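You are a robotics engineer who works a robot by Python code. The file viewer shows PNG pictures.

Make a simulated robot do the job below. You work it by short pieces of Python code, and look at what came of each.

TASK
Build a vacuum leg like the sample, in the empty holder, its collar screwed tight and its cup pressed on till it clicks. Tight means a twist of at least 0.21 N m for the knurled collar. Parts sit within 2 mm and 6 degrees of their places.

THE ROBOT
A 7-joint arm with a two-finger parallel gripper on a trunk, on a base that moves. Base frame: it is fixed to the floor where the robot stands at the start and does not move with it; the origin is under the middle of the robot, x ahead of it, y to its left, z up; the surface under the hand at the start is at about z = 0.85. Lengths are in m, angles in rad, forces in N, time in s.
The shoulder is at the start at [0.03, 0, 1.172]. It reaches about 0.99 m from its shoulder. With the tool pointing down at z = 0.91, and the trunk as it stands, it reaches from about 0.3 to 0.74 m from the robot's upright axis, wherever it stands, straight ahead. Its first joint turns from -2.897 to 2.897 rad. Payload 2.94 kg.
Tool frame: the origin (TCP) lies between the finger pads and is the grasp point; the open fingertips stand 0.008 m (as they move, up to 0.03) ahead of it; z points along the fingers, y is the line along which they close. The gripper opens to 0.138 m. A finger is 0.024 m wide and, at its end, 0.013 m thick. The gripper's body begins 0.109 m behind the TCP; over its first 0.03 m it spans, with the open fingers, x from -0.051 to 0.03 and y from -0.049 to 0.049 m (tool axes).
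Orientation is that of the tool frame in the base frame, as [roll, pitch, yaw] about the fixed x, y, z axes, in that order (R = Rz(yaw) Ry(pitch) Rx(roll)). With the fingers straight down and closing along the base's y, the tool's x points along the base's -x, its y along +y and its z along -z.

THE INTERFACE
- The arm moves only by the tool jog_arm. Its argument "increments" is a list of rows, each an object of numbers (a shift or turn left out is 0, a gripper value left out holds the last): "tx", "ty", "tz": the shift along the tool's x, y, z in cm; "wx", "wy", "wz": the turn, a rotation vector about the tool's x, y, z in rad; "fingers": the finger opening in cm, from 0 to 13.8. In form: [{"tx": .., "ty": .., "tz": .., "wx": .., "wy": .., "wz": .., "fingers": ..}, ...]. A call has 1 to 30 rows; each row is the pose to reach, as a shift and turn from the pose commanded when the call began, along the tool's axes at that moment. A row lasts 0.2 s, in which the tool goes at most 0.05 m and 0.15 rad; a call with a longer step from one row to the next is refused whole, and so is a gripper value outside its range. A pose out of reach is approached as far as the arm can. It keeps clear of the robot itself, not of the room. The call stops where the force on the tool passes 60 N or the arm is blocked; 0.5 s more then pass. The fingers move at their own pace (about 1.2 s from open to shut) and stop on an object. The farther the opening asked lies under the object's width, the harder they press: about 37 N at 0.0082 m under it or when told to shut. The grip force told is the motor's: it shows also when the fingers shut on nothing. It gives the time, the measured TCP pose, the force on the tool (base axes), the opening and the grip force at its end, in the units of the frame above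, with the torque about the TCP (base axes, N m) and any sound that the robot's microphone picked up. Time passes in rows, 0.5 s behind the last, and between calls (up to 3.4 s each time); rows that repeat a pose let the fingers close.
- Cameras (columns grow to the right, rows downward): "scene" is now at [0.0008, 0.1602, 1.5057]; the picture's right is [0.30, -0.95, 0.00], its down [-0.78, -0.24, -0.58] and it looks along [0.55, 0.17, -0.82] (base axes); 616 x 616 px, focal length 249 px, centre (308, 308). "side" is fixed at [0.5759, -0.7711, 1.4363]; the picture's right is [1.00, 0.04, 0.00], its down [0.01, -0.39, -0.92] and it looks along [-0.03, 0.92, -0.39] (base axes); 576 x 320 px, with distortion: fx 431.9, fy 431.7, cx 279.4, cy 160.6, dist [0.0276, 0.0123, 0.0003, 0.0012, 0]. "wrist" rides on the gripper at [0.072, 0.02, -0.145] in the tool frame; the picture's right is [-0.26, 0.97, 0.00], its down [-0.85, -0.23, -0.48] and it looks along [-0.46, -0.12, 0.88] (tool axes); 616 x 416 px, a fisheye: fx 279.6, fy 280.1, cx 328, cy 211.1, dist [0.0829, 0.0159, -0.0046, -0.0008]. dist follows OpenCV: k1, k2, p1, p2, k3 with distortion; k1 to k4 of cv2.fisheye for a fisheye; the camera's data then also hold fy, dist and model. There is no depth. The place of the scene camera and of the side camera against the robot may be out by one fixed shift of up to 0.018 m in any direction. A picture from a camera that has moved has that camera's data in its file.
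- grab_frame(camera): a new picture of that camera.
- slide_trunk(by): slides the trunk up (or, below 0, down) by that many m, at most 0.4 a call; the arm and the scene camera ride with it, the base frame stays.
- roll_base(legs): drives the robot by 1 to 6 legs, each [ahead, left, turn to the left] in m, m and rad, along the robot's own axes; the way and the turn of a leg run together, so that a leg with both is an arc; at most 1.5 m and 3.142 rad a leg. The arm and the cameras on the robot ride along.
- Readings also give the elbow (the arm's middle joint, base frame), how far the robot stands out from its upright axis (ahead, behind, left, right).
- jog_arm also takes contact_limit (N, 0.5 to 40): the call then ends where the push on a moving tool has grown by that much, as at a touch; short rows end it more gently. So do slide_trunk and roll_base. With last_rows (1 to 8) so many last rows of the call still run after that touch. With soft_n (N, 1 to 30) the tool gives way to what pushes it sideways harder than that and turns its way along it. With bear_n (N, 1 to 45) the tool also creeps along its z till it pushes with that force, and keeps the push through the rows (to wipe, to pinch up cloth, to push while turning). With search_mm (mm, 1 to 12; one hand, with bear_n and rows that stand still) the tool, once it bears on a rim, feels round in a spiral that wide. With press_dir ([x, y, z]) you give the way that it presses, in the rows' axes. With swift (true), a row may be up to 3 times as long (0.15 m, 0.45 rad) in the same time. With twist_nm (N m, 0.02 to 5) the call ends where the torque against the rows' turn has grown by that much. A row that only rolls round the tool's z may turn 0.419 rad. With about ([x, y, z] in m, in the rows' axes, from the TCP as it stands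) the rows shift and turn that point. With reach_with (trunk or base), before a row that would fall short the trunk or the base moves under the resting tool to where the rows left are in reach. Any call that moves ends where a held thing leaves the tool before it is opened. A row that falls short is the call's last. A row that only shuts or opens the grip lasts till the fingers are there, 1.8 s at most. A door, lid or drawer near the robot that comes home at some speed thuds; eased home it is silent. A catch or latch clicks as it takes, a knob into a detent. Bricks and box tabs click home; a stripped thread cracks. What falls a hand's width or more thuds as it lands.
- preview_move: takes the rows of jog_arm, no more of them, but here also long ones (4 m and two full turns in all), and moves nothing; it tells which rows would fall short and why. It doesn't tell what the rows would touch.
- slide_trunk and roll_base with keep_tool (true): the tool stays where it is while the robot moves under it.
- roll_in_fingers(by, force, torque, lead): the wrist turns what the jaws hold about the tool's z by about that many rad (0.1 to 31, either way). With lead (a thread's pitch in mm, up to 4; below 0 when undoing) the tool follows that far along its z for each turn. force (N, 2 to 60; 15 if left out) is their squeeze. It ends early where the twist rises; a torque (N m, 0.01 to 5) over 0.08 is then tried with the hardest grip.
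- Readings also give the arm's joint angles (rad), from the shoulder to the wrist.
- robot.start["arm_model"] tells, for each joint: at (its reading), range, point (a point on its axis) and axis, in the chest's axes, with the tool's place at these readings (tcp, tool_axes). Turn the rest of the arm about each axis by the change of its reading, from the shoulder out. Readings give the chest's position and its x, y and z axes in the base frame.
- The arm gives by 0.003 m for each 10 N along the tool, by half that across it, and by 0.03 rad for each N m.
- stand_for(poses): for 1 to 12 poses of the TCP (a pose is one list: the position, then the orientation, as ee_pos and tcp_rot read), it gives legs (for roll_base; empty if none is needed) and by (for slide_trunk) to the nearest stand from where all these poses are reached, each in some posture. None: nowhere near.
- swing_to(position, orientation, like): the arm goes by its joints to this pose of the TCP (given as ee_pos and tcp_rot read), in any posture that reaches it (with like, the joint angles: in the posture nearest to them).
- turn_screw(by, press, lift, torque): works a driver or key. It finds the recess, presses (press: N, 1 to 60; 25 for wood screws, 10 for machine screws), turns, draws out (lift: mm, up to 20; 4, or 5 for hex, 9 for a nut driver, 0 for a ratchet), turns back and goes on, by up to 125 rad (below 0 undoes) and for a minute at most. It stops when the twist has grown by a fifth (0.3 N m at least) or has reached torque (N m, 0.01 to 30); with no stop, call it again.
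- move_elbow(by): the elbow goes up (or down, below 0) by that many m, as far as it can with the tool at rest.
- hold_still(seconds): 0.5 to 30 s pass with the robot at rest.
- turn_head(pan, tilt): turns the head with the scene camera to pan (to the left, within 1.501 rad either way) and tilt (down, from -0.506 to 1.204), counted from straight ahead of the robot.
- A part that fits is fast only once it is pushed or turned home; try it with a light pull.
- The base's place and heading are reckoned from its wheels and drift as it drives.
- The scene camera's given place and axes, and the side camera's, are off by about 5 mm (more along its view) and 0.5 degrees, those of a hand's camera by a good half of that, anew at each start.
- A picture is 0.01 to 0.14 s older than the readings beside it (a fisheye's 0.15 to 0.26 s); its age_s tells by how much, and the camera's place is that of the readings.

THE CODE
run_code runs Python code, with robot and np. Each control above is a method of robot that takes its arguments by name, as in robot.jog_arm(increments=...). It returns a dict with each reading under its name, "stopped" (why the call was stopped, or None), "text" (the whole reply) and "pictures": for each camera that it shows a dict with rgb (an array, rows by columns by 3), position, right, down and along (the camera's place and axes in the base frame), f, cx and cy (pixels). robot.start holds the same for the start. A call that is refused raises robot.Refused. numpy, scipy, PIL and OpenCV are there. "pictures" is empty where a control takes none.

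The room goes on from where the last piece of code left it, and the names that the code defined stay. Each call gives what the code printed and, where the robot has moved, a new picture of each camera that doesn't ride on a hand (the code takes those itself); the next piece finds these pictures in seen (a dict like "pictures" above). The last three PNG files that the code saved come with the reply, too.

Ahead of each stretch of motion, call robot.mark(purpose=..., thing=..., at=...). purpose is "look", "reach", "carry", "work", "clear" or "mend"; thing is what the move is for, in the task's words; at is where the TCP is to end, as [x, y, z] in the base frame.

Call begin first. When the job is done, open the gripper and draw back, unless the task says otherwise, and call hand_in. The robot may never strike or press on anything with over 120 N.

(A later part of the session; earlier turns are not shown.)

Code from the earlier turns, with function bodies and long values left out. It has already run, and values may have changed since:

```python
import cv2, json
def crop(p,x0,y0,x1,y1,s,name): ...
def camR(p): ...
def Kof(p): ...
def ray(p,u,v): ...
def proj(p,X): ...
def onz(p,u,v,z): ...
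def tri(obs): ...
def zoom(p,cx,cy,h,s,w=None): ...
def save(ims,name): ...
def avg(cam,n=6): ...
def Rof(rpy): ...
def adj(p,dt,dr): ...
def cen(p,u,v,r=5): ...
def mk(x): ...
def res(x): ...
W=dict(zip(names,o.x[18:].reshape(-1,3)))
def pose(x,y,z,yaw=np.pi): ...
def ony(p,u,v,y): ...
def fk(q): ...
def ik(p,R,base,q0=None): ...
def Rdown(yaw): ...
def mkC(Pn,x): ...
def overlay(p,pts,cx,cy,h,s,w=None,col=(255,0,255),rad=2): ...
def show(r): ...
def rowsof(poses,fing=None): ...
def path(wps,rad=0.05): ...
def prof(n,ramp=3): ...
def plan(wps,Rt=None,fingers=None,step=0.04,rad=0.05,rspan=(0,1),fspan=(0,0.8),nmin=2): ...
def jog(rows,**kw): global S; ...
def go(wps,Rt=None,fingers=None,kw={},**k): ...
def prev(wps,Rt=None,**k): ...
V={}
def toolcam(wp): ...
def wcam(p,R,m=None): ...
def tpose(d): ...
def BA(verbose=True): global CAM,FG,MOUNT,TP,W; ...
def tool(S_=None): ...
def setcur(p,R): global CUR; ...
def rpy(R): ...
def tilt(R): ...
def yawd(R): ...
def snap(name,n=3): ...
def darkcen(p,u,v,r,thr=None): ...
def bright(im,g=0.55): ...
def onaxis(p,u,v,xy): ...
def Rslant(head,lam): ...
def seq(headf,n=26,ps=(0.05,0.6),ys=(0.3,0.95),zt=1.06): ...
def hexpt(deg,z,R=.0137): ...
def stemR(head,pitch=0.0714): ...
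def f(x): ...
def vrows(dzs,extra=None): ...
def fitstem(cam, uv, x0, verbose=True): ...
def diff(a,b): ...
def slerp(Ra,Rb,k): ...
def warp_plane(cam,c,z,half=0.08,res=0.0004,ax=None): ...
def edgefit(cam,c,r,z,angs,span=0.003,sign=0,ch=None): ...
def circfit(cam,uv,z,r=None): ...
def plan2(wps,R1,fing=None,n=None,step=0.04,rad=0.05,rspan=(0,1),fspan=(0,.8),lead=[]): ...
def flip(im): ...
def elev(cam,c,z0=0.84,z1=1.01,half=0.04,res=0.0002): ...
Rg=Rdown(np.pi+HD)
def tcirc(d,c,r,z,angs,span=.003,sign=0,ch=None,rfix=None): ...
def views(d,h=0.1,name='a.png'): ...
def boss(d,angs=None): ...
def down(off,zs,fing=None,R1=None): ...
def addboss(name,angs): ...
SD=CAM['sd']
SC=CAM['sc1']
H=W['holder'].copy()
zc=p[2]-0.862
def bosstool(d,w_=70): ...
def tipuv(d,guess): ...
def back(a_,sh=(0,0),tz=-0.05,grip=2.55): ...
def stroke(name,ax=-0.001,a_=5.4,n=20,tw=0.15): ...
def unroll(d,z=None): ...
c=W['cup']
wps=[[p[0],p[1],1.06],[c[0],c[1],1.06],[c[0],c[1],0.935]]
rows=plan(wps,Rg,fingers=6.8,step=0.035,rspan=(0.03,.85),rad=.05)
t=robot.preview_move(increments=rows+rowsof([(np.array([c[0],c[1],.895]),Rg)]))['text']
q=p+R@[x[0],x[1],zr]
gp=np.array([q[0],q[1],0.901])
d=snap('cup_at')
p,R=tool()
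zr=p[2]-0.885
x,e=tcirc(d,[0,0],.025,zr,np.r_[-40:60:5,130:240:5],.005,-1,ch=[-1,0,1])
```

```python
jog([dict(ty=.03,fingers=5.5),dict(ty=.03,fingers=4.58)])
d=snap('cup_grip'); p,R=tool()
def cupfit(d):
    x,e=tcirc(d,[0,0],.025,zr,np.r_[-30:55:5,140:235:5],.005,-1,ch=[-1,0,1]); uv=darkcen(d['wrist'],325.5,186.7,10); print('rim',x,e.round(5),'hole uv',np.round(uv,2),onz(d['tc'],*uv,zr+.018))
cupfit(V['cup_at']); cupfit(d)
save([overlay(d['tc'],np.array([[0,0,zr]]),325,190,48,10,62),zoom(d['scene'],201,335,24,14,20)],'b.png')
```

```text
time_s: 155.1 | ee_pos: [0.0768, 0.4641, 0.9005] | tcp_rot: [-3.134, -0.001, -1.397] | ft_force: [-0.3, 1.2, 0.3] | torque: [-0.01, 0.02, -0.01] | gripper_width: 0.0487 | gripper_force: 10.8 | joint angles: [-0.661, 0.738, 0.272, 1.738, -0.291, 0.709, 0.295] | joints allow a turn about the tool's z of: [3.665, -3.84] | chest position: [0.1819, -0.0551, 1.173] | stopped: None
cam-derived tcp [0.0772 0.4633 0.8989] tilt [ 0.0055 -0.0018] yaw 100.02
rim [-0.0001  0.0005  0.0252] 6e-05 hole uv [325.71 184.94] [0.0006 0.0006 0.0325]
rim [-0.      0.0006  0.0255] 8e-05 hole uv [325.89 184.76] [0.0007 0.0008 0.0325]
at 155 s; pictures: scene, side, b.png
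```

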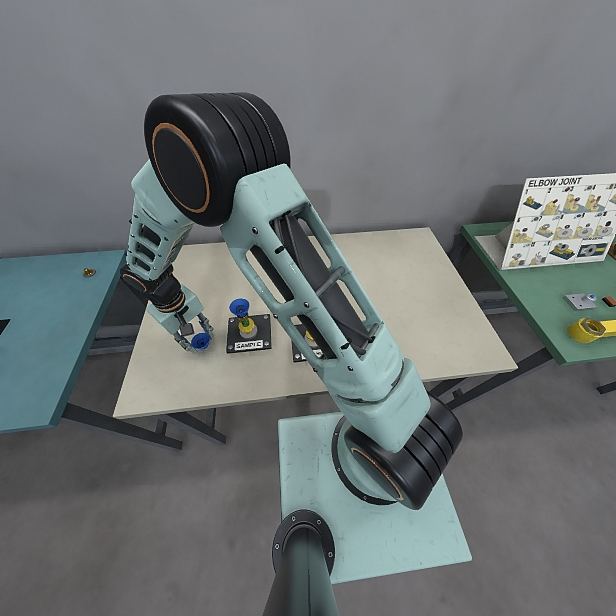

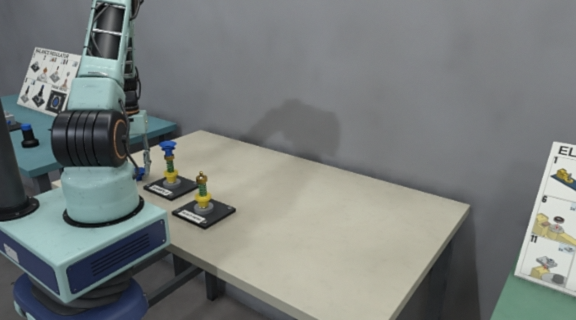

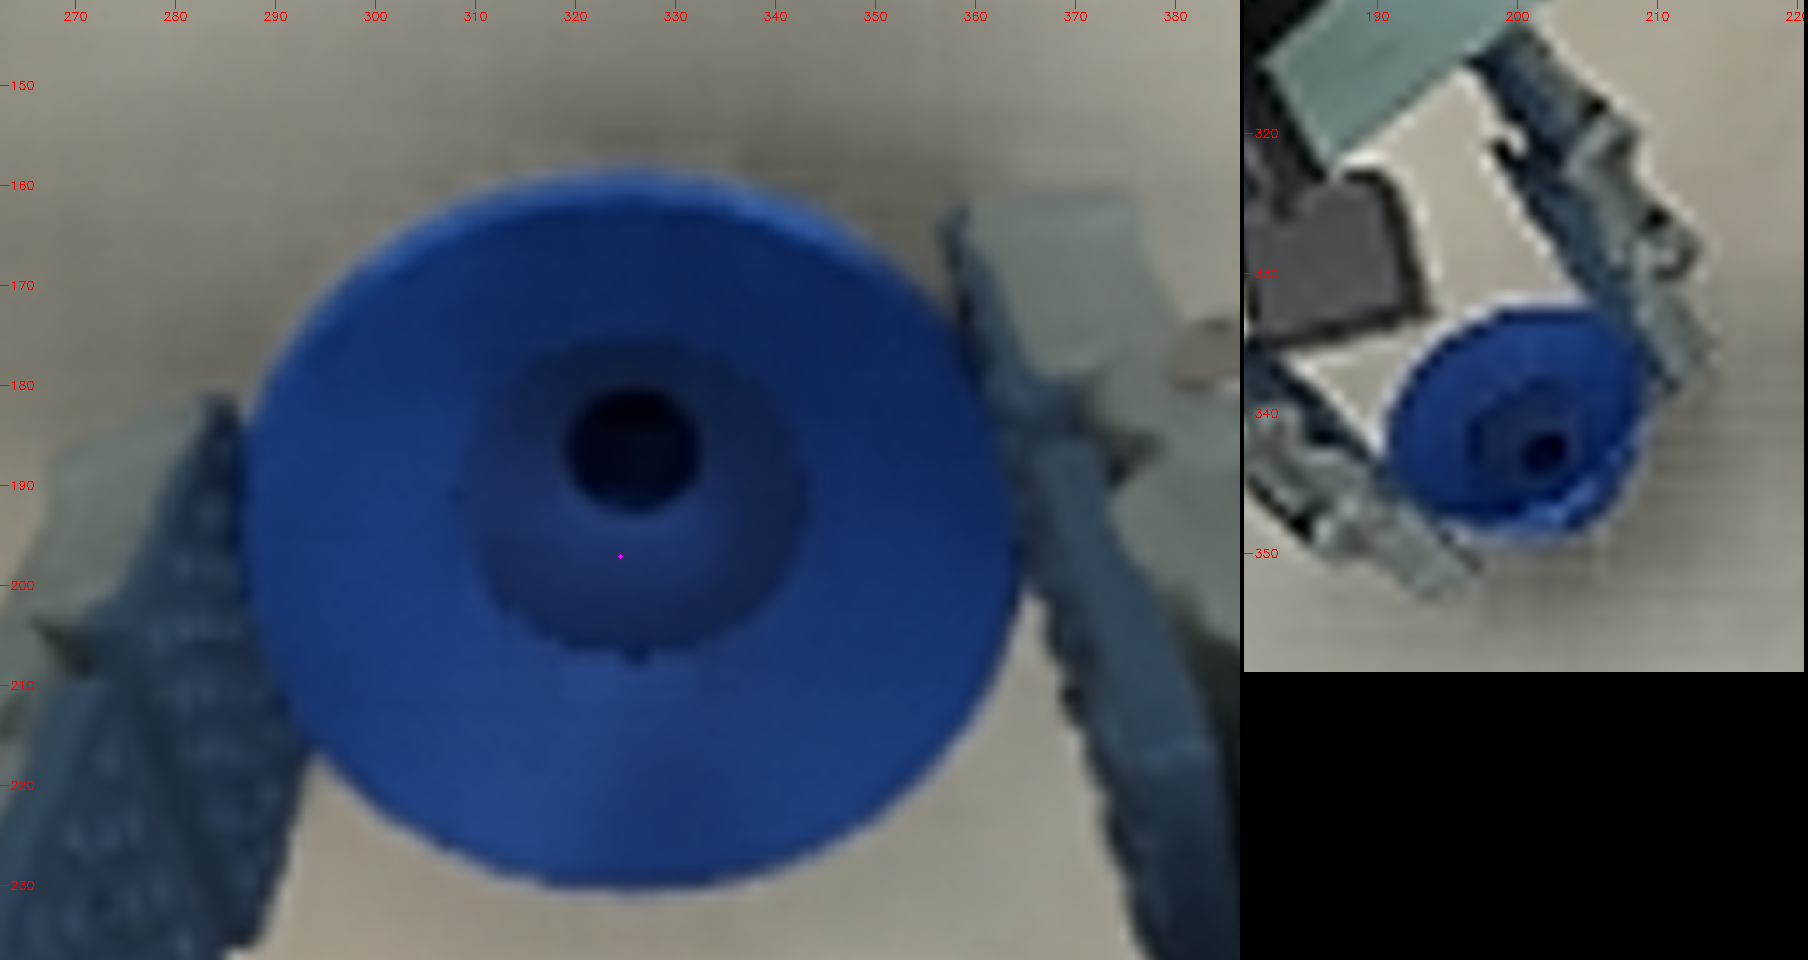

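```python
Ocup=np.array([0.0,0.0005,0.0495]); TIP=np.array([0.3276,0.2601,0.9753]); p,R=tool()
e=TIP+[0,0,.006]-R@Ocup
robot.mark(purpose='carry',thing='blue cup onto the stem',at=[float(e[0]),float(e[1]),1.02])
go([[p[0],p[1],1.08],[0.185,0.34,1.085],[e[0],e[1],1.08],[e[0],e[1],e[2]+.012],e],R,step=0.03,rad=0.045)
d=snap('cup_hov'); views(d); cupfit(d); bosstool(d,60)
save([overlay(d['tc'],np.array([[0,0,zr]]),325,175,60,9,55),zoom(d['side'],200,168,20,26,16)],'b.png')
```

```text
time_s: 160.7 | ee_pos: [0.3278, 0.2607, 1.0312] | tcp_rot: [-3.134, -0.001, -1.397] | ft_force: [0.3, 0.2, -0.9] | torque: [0.01, 0.02, 0.02] | gripper_width: 0.0487 | gripper_force: 10.2 | joint angles: [1.164, 0.466, 1.581, 2.327, -0.611, 0.918, 0.028] | joints allow a turn about the tool's z of: [3.491, -3.665] | chest position: [0.1818, -0.0551, 1.1725] | stopped: None
cam-derived tcp [0.3272 0.2612 1.0306] tilt [0.0044 0.0004] yaw 99.97
rim [0.0002 0.0005 0.0255] 8e-05 hole uv [325.76 185.19] [0.0004 0.0006 0.0325]
boss at [0.3279 0.2604 0.0263] 0.0001 diff [0.0006 0.0009]
axis in tool [0.0006 0.0001 0.0759]
at 161 s; pictures: scene, side, a.png, b.png
```

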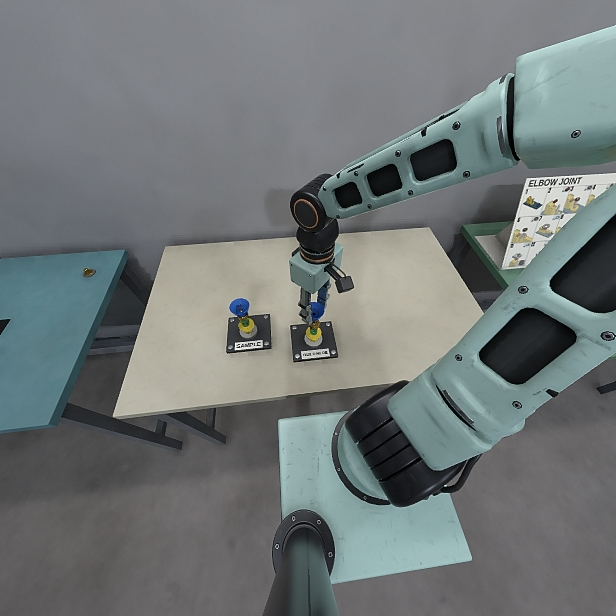

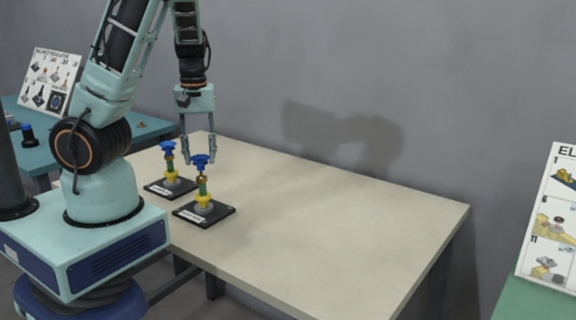

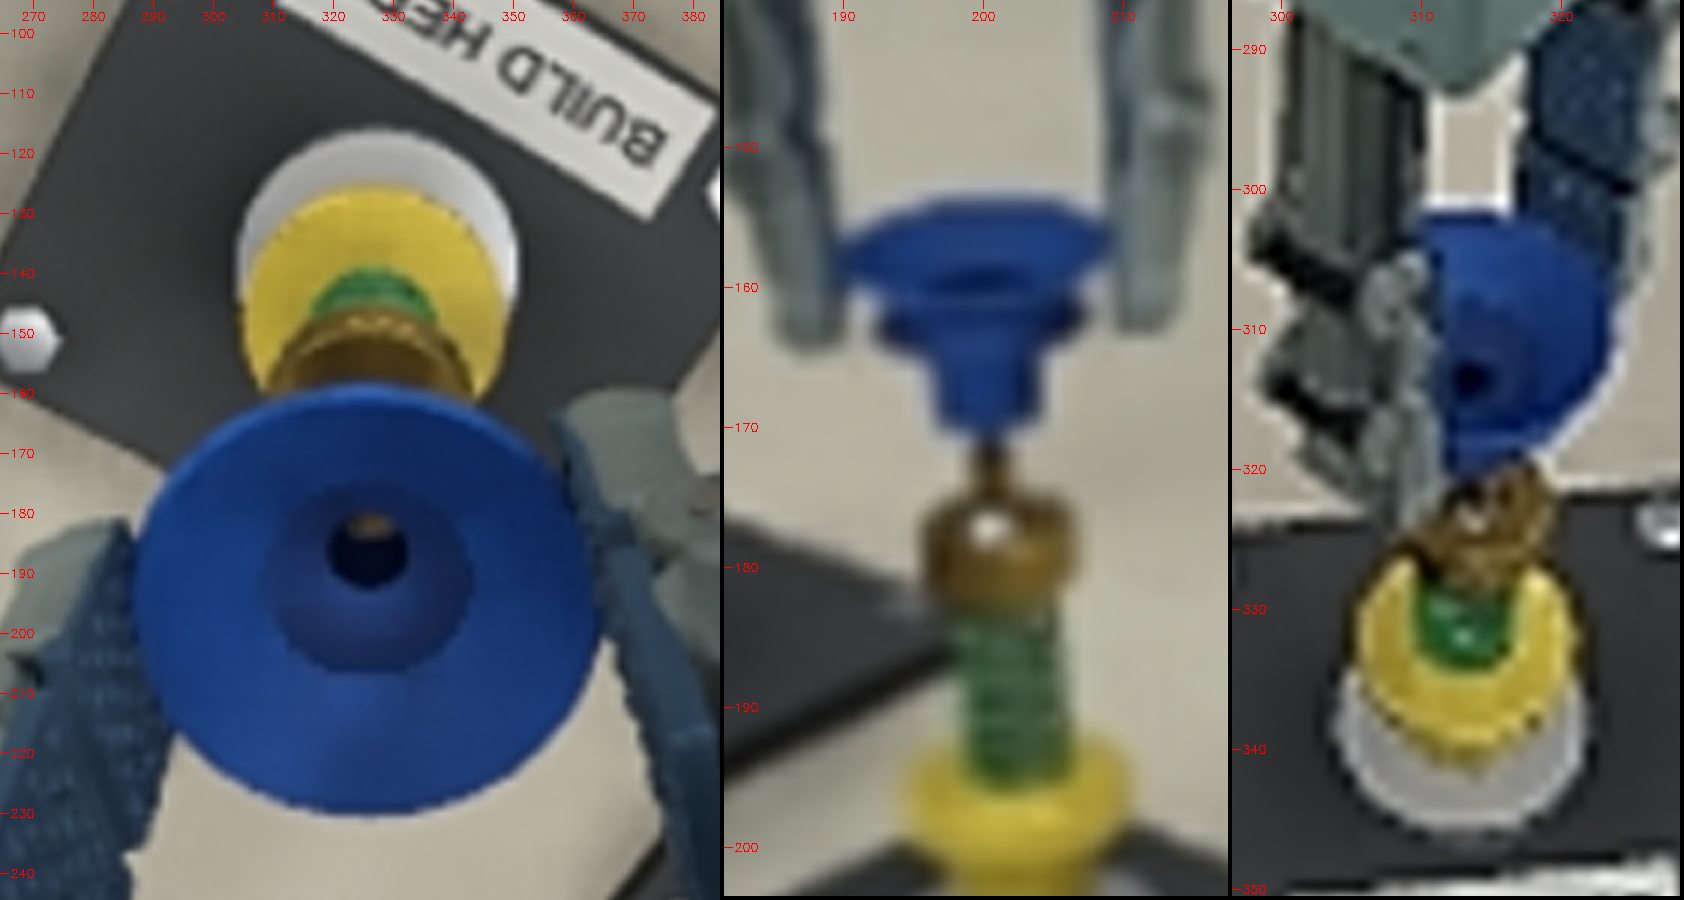

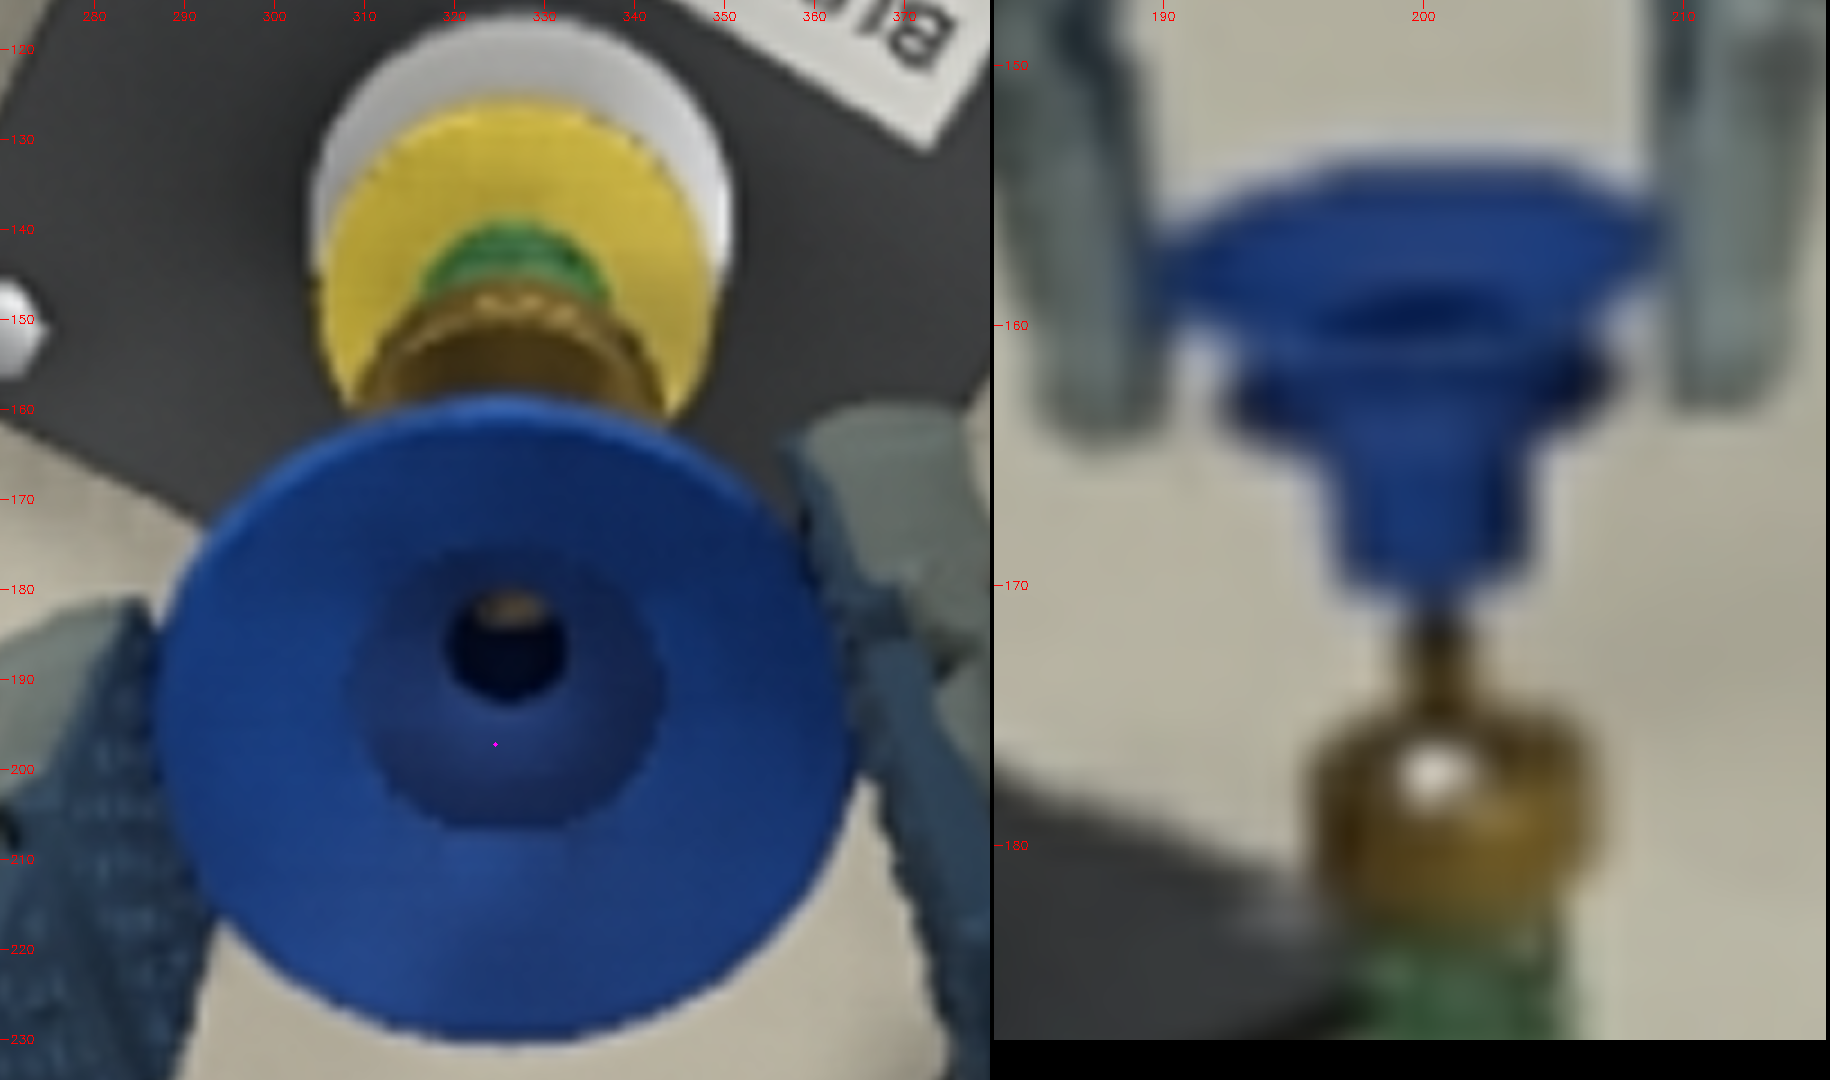

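```python
p,R=tool(); z0=p[2]
jog(down([0,0],list(z0-np.r_[0.0015,0.003,0.0045,0.006+0.001*np.arange(0,16)])),contact_limit=3.0)
d=snap('cup_touch'); views(d); cupfit(d); bosstool(d,60)
save([bright(overlay(d['tc'],np.array([[0,0,zr]]),325,180,56,9,55),.75),zoom(d['side'],200,171,20,25,16)],'b.png')
```

```text
time_s: 162.4 | ee_pos: [0.3284, 0.2608, 1.0244] | tcp_rot: [-3.134, -0.003, -1.397] | ft_force: [-0.2, -1.4, 0.6] | torque: [-0.02, 0.0, -0.02] | gripper_width: 0.0487 | gripper_force: 10.4 | joint angles: [1.145, 0.468, 1.553, 2.337, -0.621, 0.899, 0.033] | joints allow a turn about the tool's z of: [3.491, -3.665] | chest position: [0.1818, -0.0551, 1.1725] | stopped in row 6: the force on the tool changed by as much as was asked; the commanded pose now lies on the row's line, as far along as the tool got | stopped: stopped in row 6: the force on the tool changed by as much as was asked; the commanded pose now lies on the row's line, as far along as the tool got
cam-derived tcp [0.328  0.2595 1.0242] tilt [ 0.0044 -0.0013] yaw 100.01
rim [0.0002 0.0006 0.0255] 8e-05 hole uv [325.92 185.31] [0.0003 0.0007 0.0325]
boss at [0.3278 0.2598 0.0262] 0.00011 diff [0.0005 0.0004]
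axis in tool [0.0001 0.0008 0.0693]
at 162 s; pictures: scene, side, a.png, b.png
```

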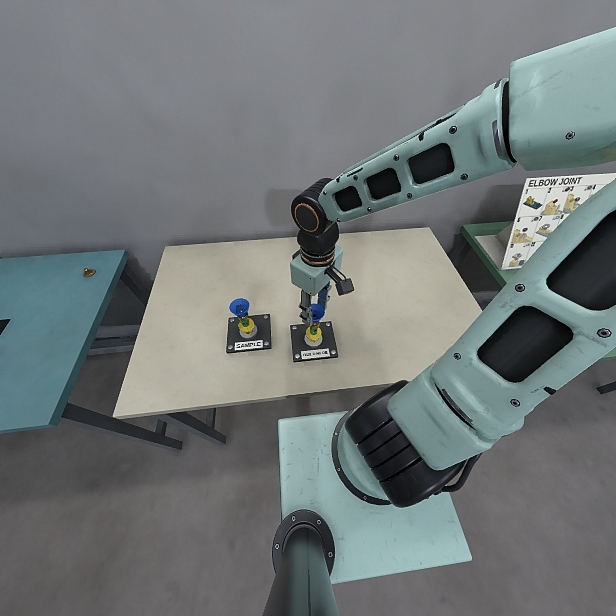

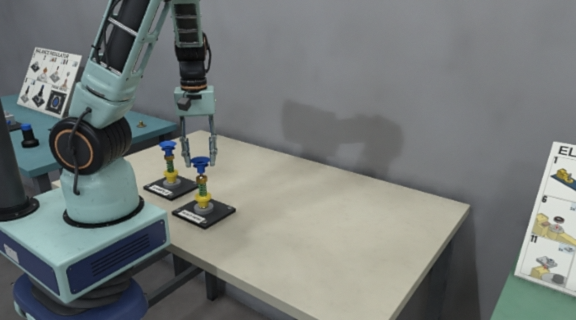

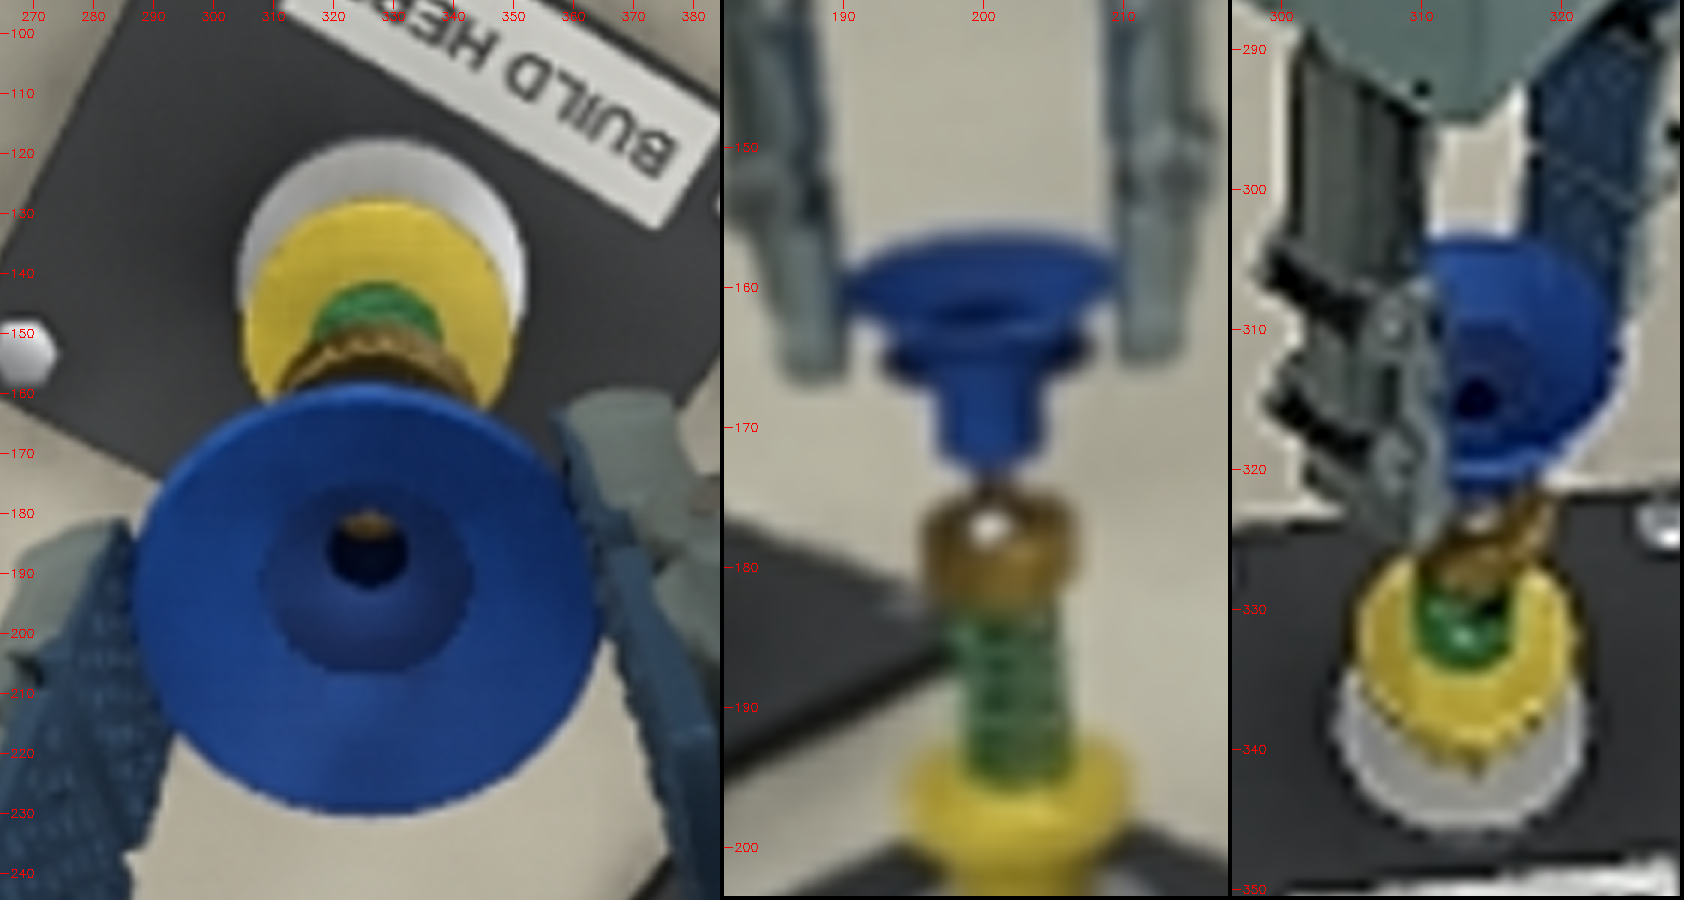

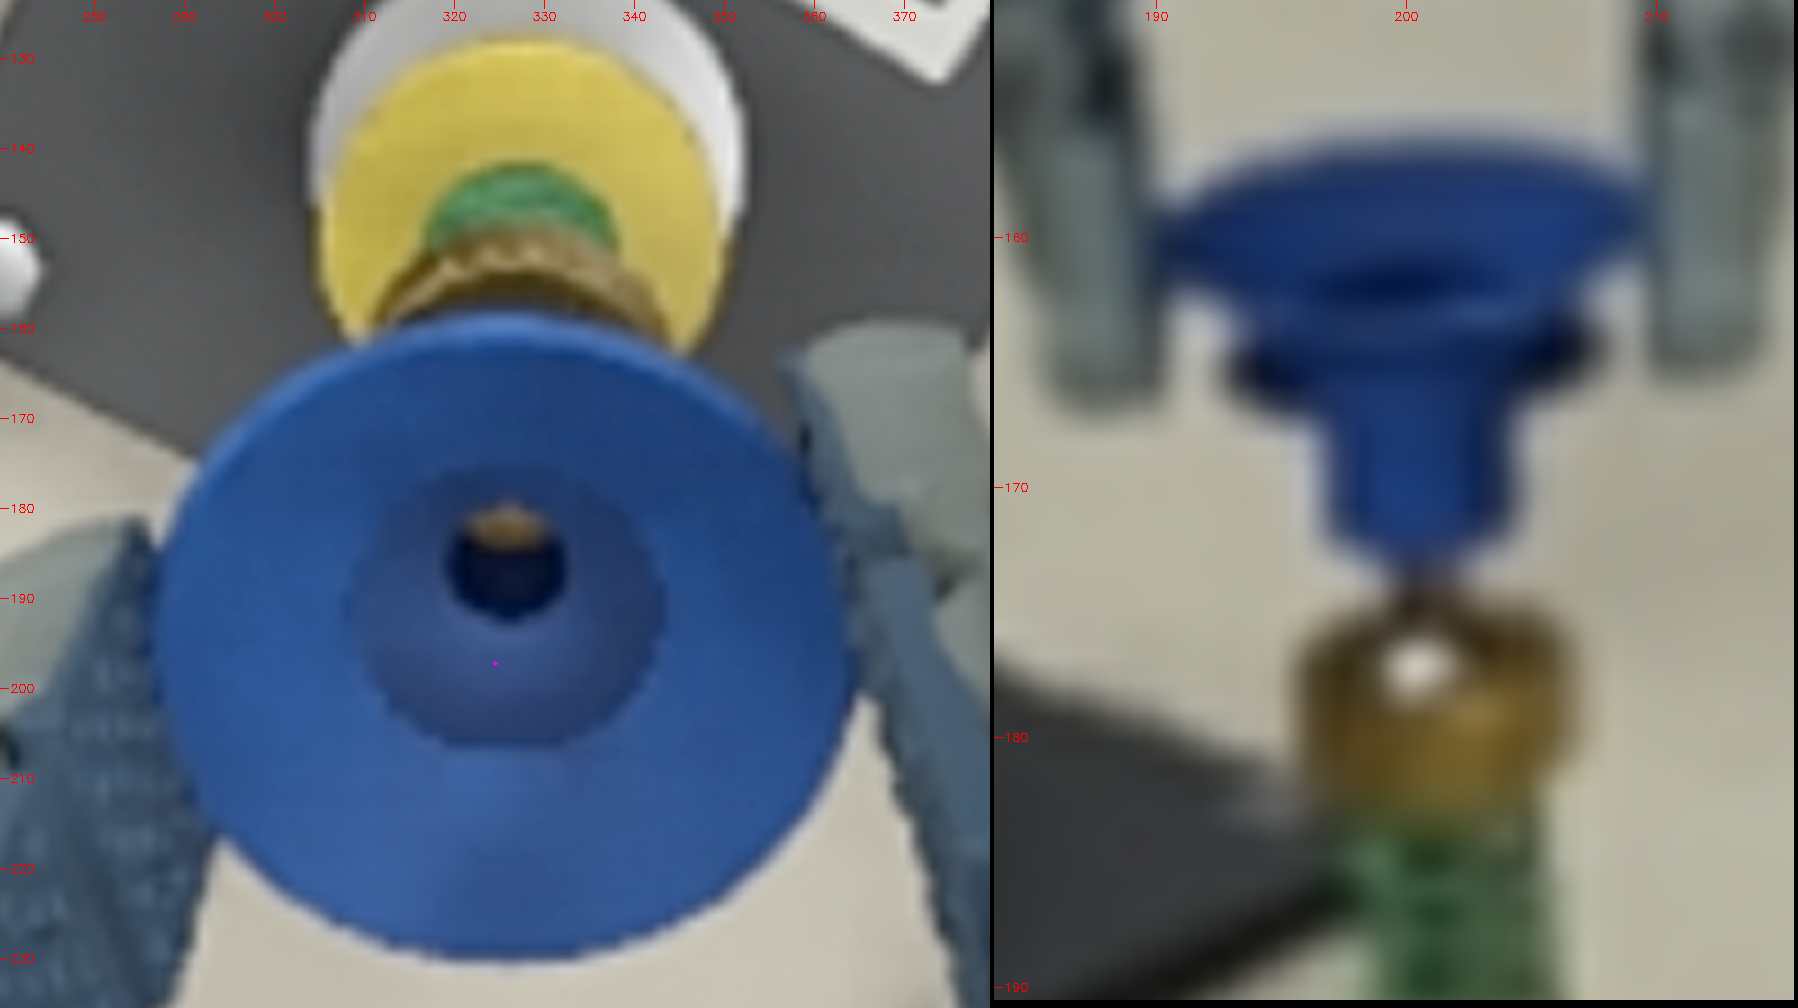

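```python
p,R=tool()
def circle(c,r,z,n=48): 
    a_=np.linspace(0,2*np.pi,n,endpoint=False); return np.stack([c[0]+r*np.cos(a_),c[1]+r*np.sin(a_),0*a_+z],1)
for nm in ('cup_hov','cup_touch'):
    d_=V[nm]; pz=tpose(d_)[0][2]
    print(nm,'flange',tcirc(d_,[0,0],.0218,pz-.9015,np.r_[-70:100:4],.004,-1,ch=[.5,.5,-1]),'collar bottom',tcirc(d_,[0,0],.015,pz-.946,np.r_[-20:52:3],.003,-1,ch=[1,-1,0],rfix=.0148))
    cs=dict(SC,rgb=d_['scene']['rgb']); cd=dict(SD,rgb=d_['side']['rgb'])
    h=darkcen(cs,*proj(SC,[H[0],H[1],pz-.0325])[0],3); print('scene hole',h)
    X,e=tri([(cs,*h),(d_['cam'],325.8,186.6)]); print('hole 3d',X,e, 'in tool',tpose(d_)[1].T@(X-tpose(d_)[0]))
d_=V['collar_pre']; cs=dict(SC,rgb=d_['scene']['rgb'])
save([overlay(dict(SC,rgb=V[n]['scene']['rgb']),np.array([[.3278,.2598,z_] for z_ in (.904,.958,.975,.992,1.009)]),314,320,20,22,13) for n in ('collar_pre','cup_hov','cup_touch')],'a.png')
ax=R.T@(np.array([.3278,.2598,.955])-p)
save([bright(overlay(d['tc'],np.vstack([circle(ax,.015,p[2]-.946),circle(ax,.0143,p[2]-.958),circle(ax,.003,p[2]-.9753,16)]),326,170,28,16,26,rad=1),.7),bright(overlay(V['cup_hov']['tc'],np.vstack([circle([.0006,.0001],.015,1.0309-.946),circle([.0006,.0001],.0143,1.0309-.958),circle([.0006,.0001],.003,1.0309-.9753,16)]),326,170,28,16,26,rad=1),.7)],'b.png')
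```

```text
cup_hov flange (array([0.0007, 0.0004, 0.0218]), np.float64(0.00013369758151774228)) collar bottom (array([-0.0001,  0.0004,  0.02  ]), np.float64(0.00020344401979202967))
scene hole (np.float64(313.7957894299313), np.float64(314.34661346301726))
hole 3d [0.3273 0.2611 0.9972] [0.0009, 0.0009] in tool [-0.0002  0.0003  0.0337]
cup_touch flange (array([0.0001, 0.0011, 0.0217]), np.float64(0.00022501729660173372)) collar bottom (array([-0.0009,  0.0012,  0.02  ]), np.float64(0.0002258912841634356))
scene hole (np.float64(314.1806013385276), np.float64(315.3253754203709))
hole 3d [0.3279 0.2597 0.9931] [0.0004, 0.0004] in tool [0.0003 0.0006 0.0312]
at 162 s; pictures: a.png, b.png
```

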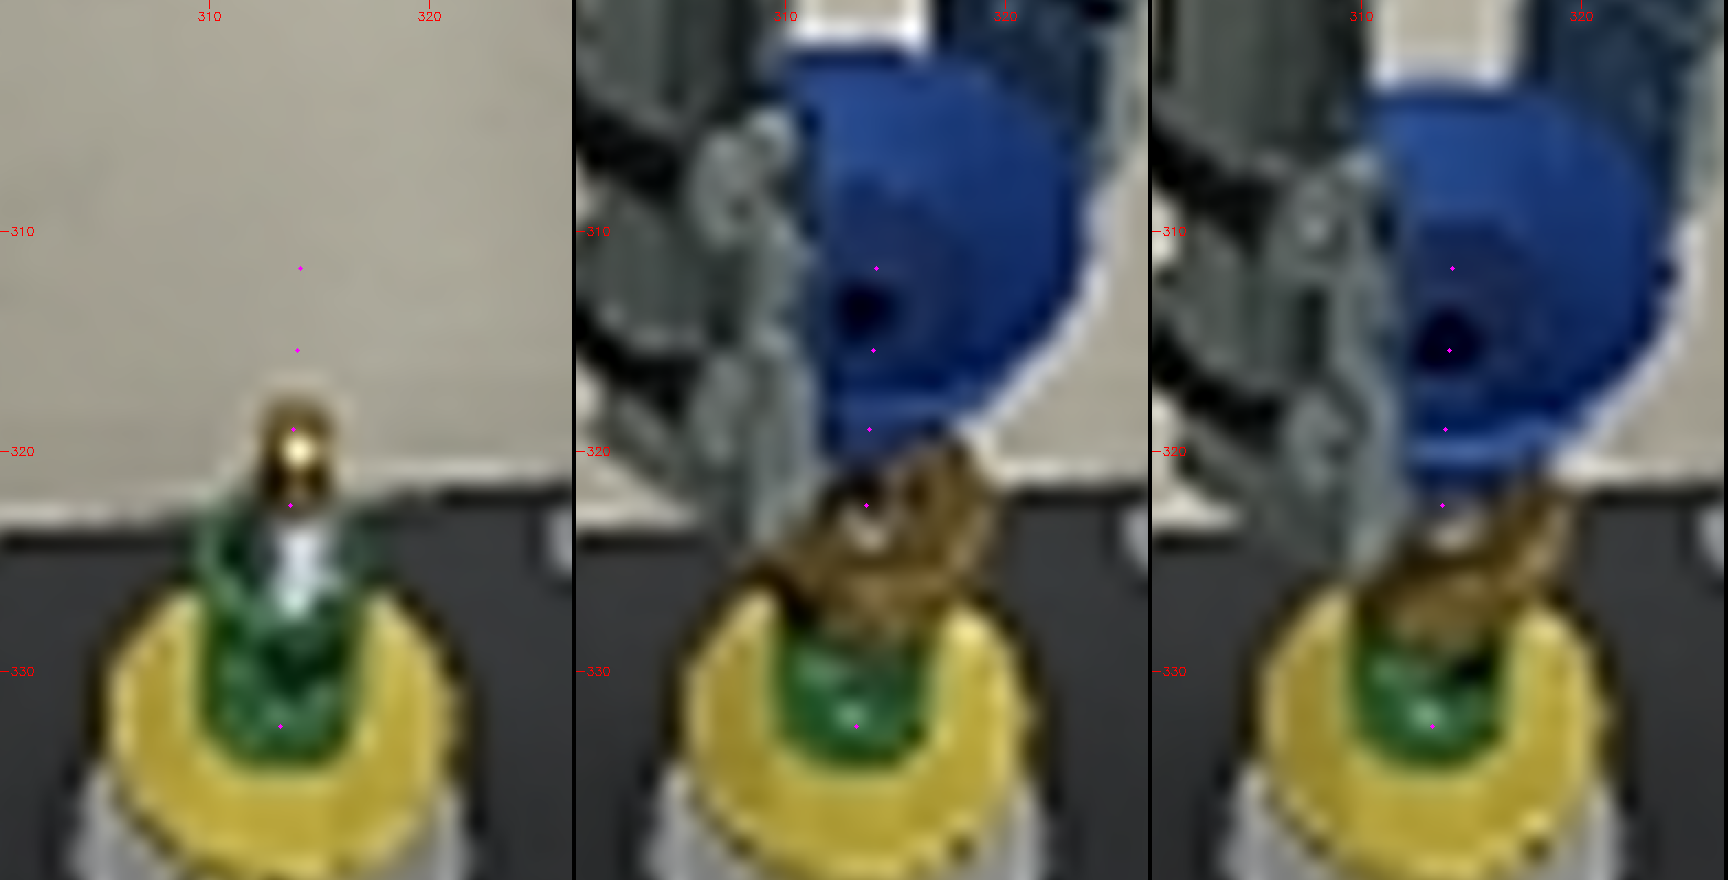

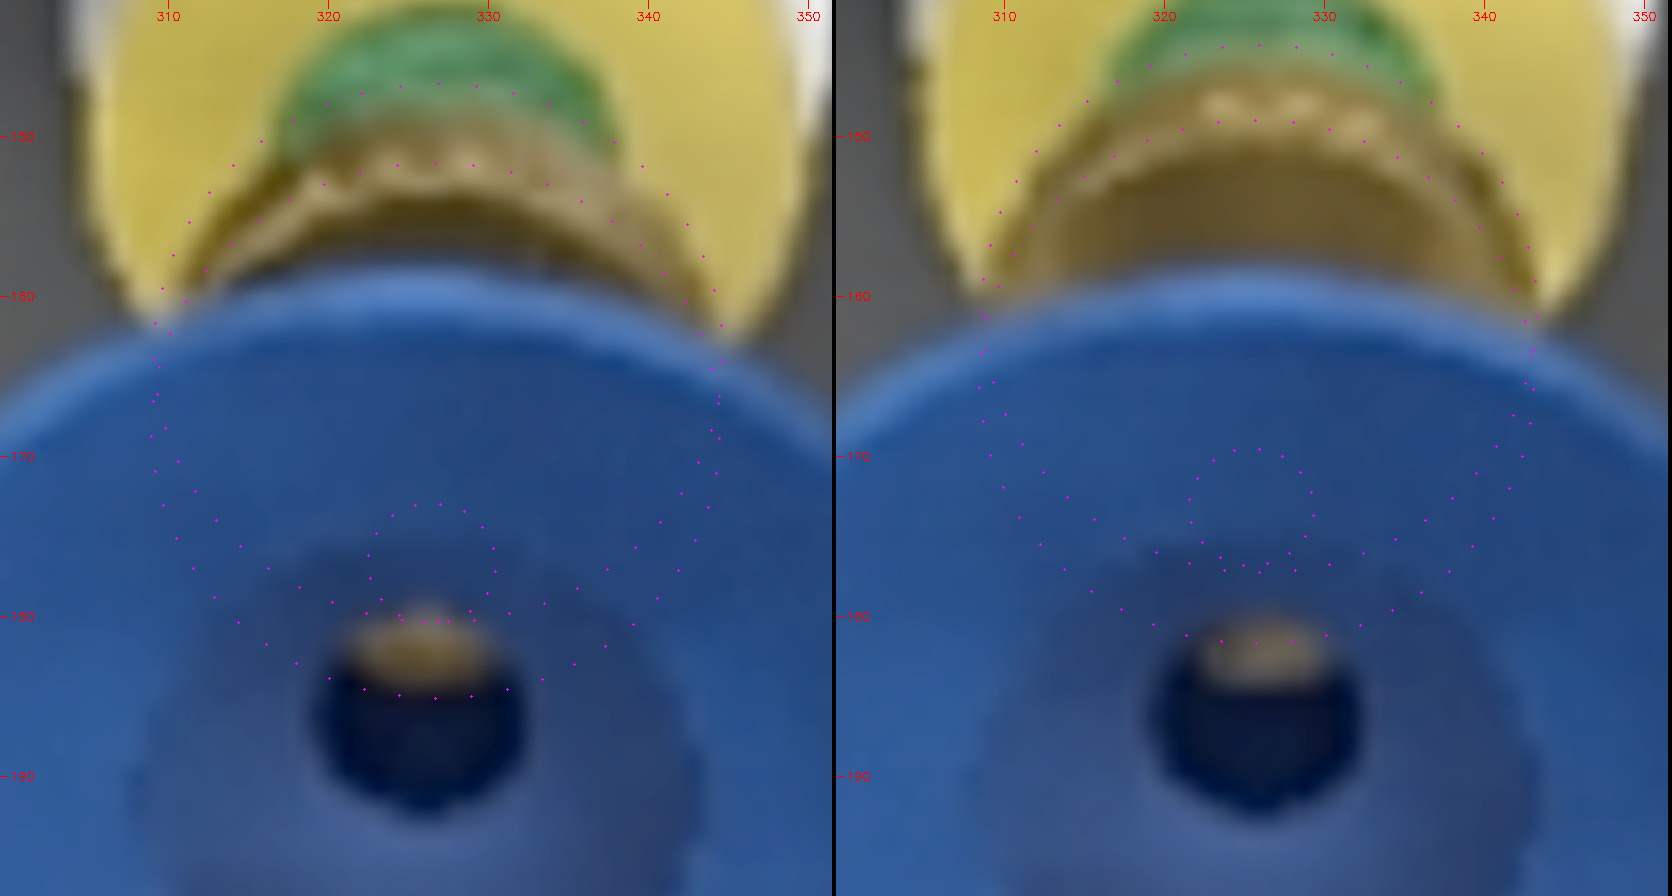

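```python
robot.mark(purpose='work',thing='blue cup: press it onto the barb',at=[0.3278,0.260,1.0105])
rows=[dict(ty=.03,tz=-.03),dict(ty=.045,tz=0.0)]+[dict(ty=.045,tz=.07*i) for i in range(1,22)]
jog(rows,contact_limit=5.0)
d=snap('cup_touch2'); views(d); cupfit(d); bosstool(d,60); pz=tool()[0][2]
print('flange',tcirc(d,[0,0],.0218,pz-.9015,np.r_[-70:100:4],.004,-1,ch=[.5,.5,-1]))
save([bright(overlay(d['tc'],np.array([[0,0,zr]]),325,180,56,9,55),.75),zoom(d['side'],200,171,20,25,16)],'b.png')
```

```text
time_s: 164.2 | ee_pos: [0.328, 0.2608, 1.0243] | tcp_rot: [-3.134, -0.003, -1.397] | ft_force: [0.3, -0.8, 0.4] | torque: [0.0, 0.02, 0.0] | gripper_width: 0.0487 | gripper_force: 10.3 | joint angles: [1.143, 0.466, 1.553, 2.337, -0.621, 0.899, 0.035] | joints allow a turn about the tool's z of: [3.491, -3.665] | chest position: [0.1818, -0.0551, 1.1725] | stopped in row 6: the force on the tool changed by as much as was asked; the commanded pose now lies on the row's line, as far along as the tool got | stopped: stopped in row 6: the force on the tool changed by as much as was asked; the commanded pose now lies on the row's line, as far along as the tool got
cam-derived tcp [0.3277 0.2595 1.024 ] tilt [ 0.0049 -0.0014] yaw 100.02
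rim [0.0002 0.0006 0.0255] 8e-05 hole uv [325.87 185.26] [0.0003 0.0007 0.0325]
boss at [0.3279 0.2598 0.0263] 0.00012 diff [0.0006 0.0004]
axis in tool [0.0001 0.0004 0.0692]
flange (array([-0.    ,  0.0007,  0.0217]), np.float64(0.00019716235096559065))
at 164 s; pictures: scene, side, a.png, b.png
```

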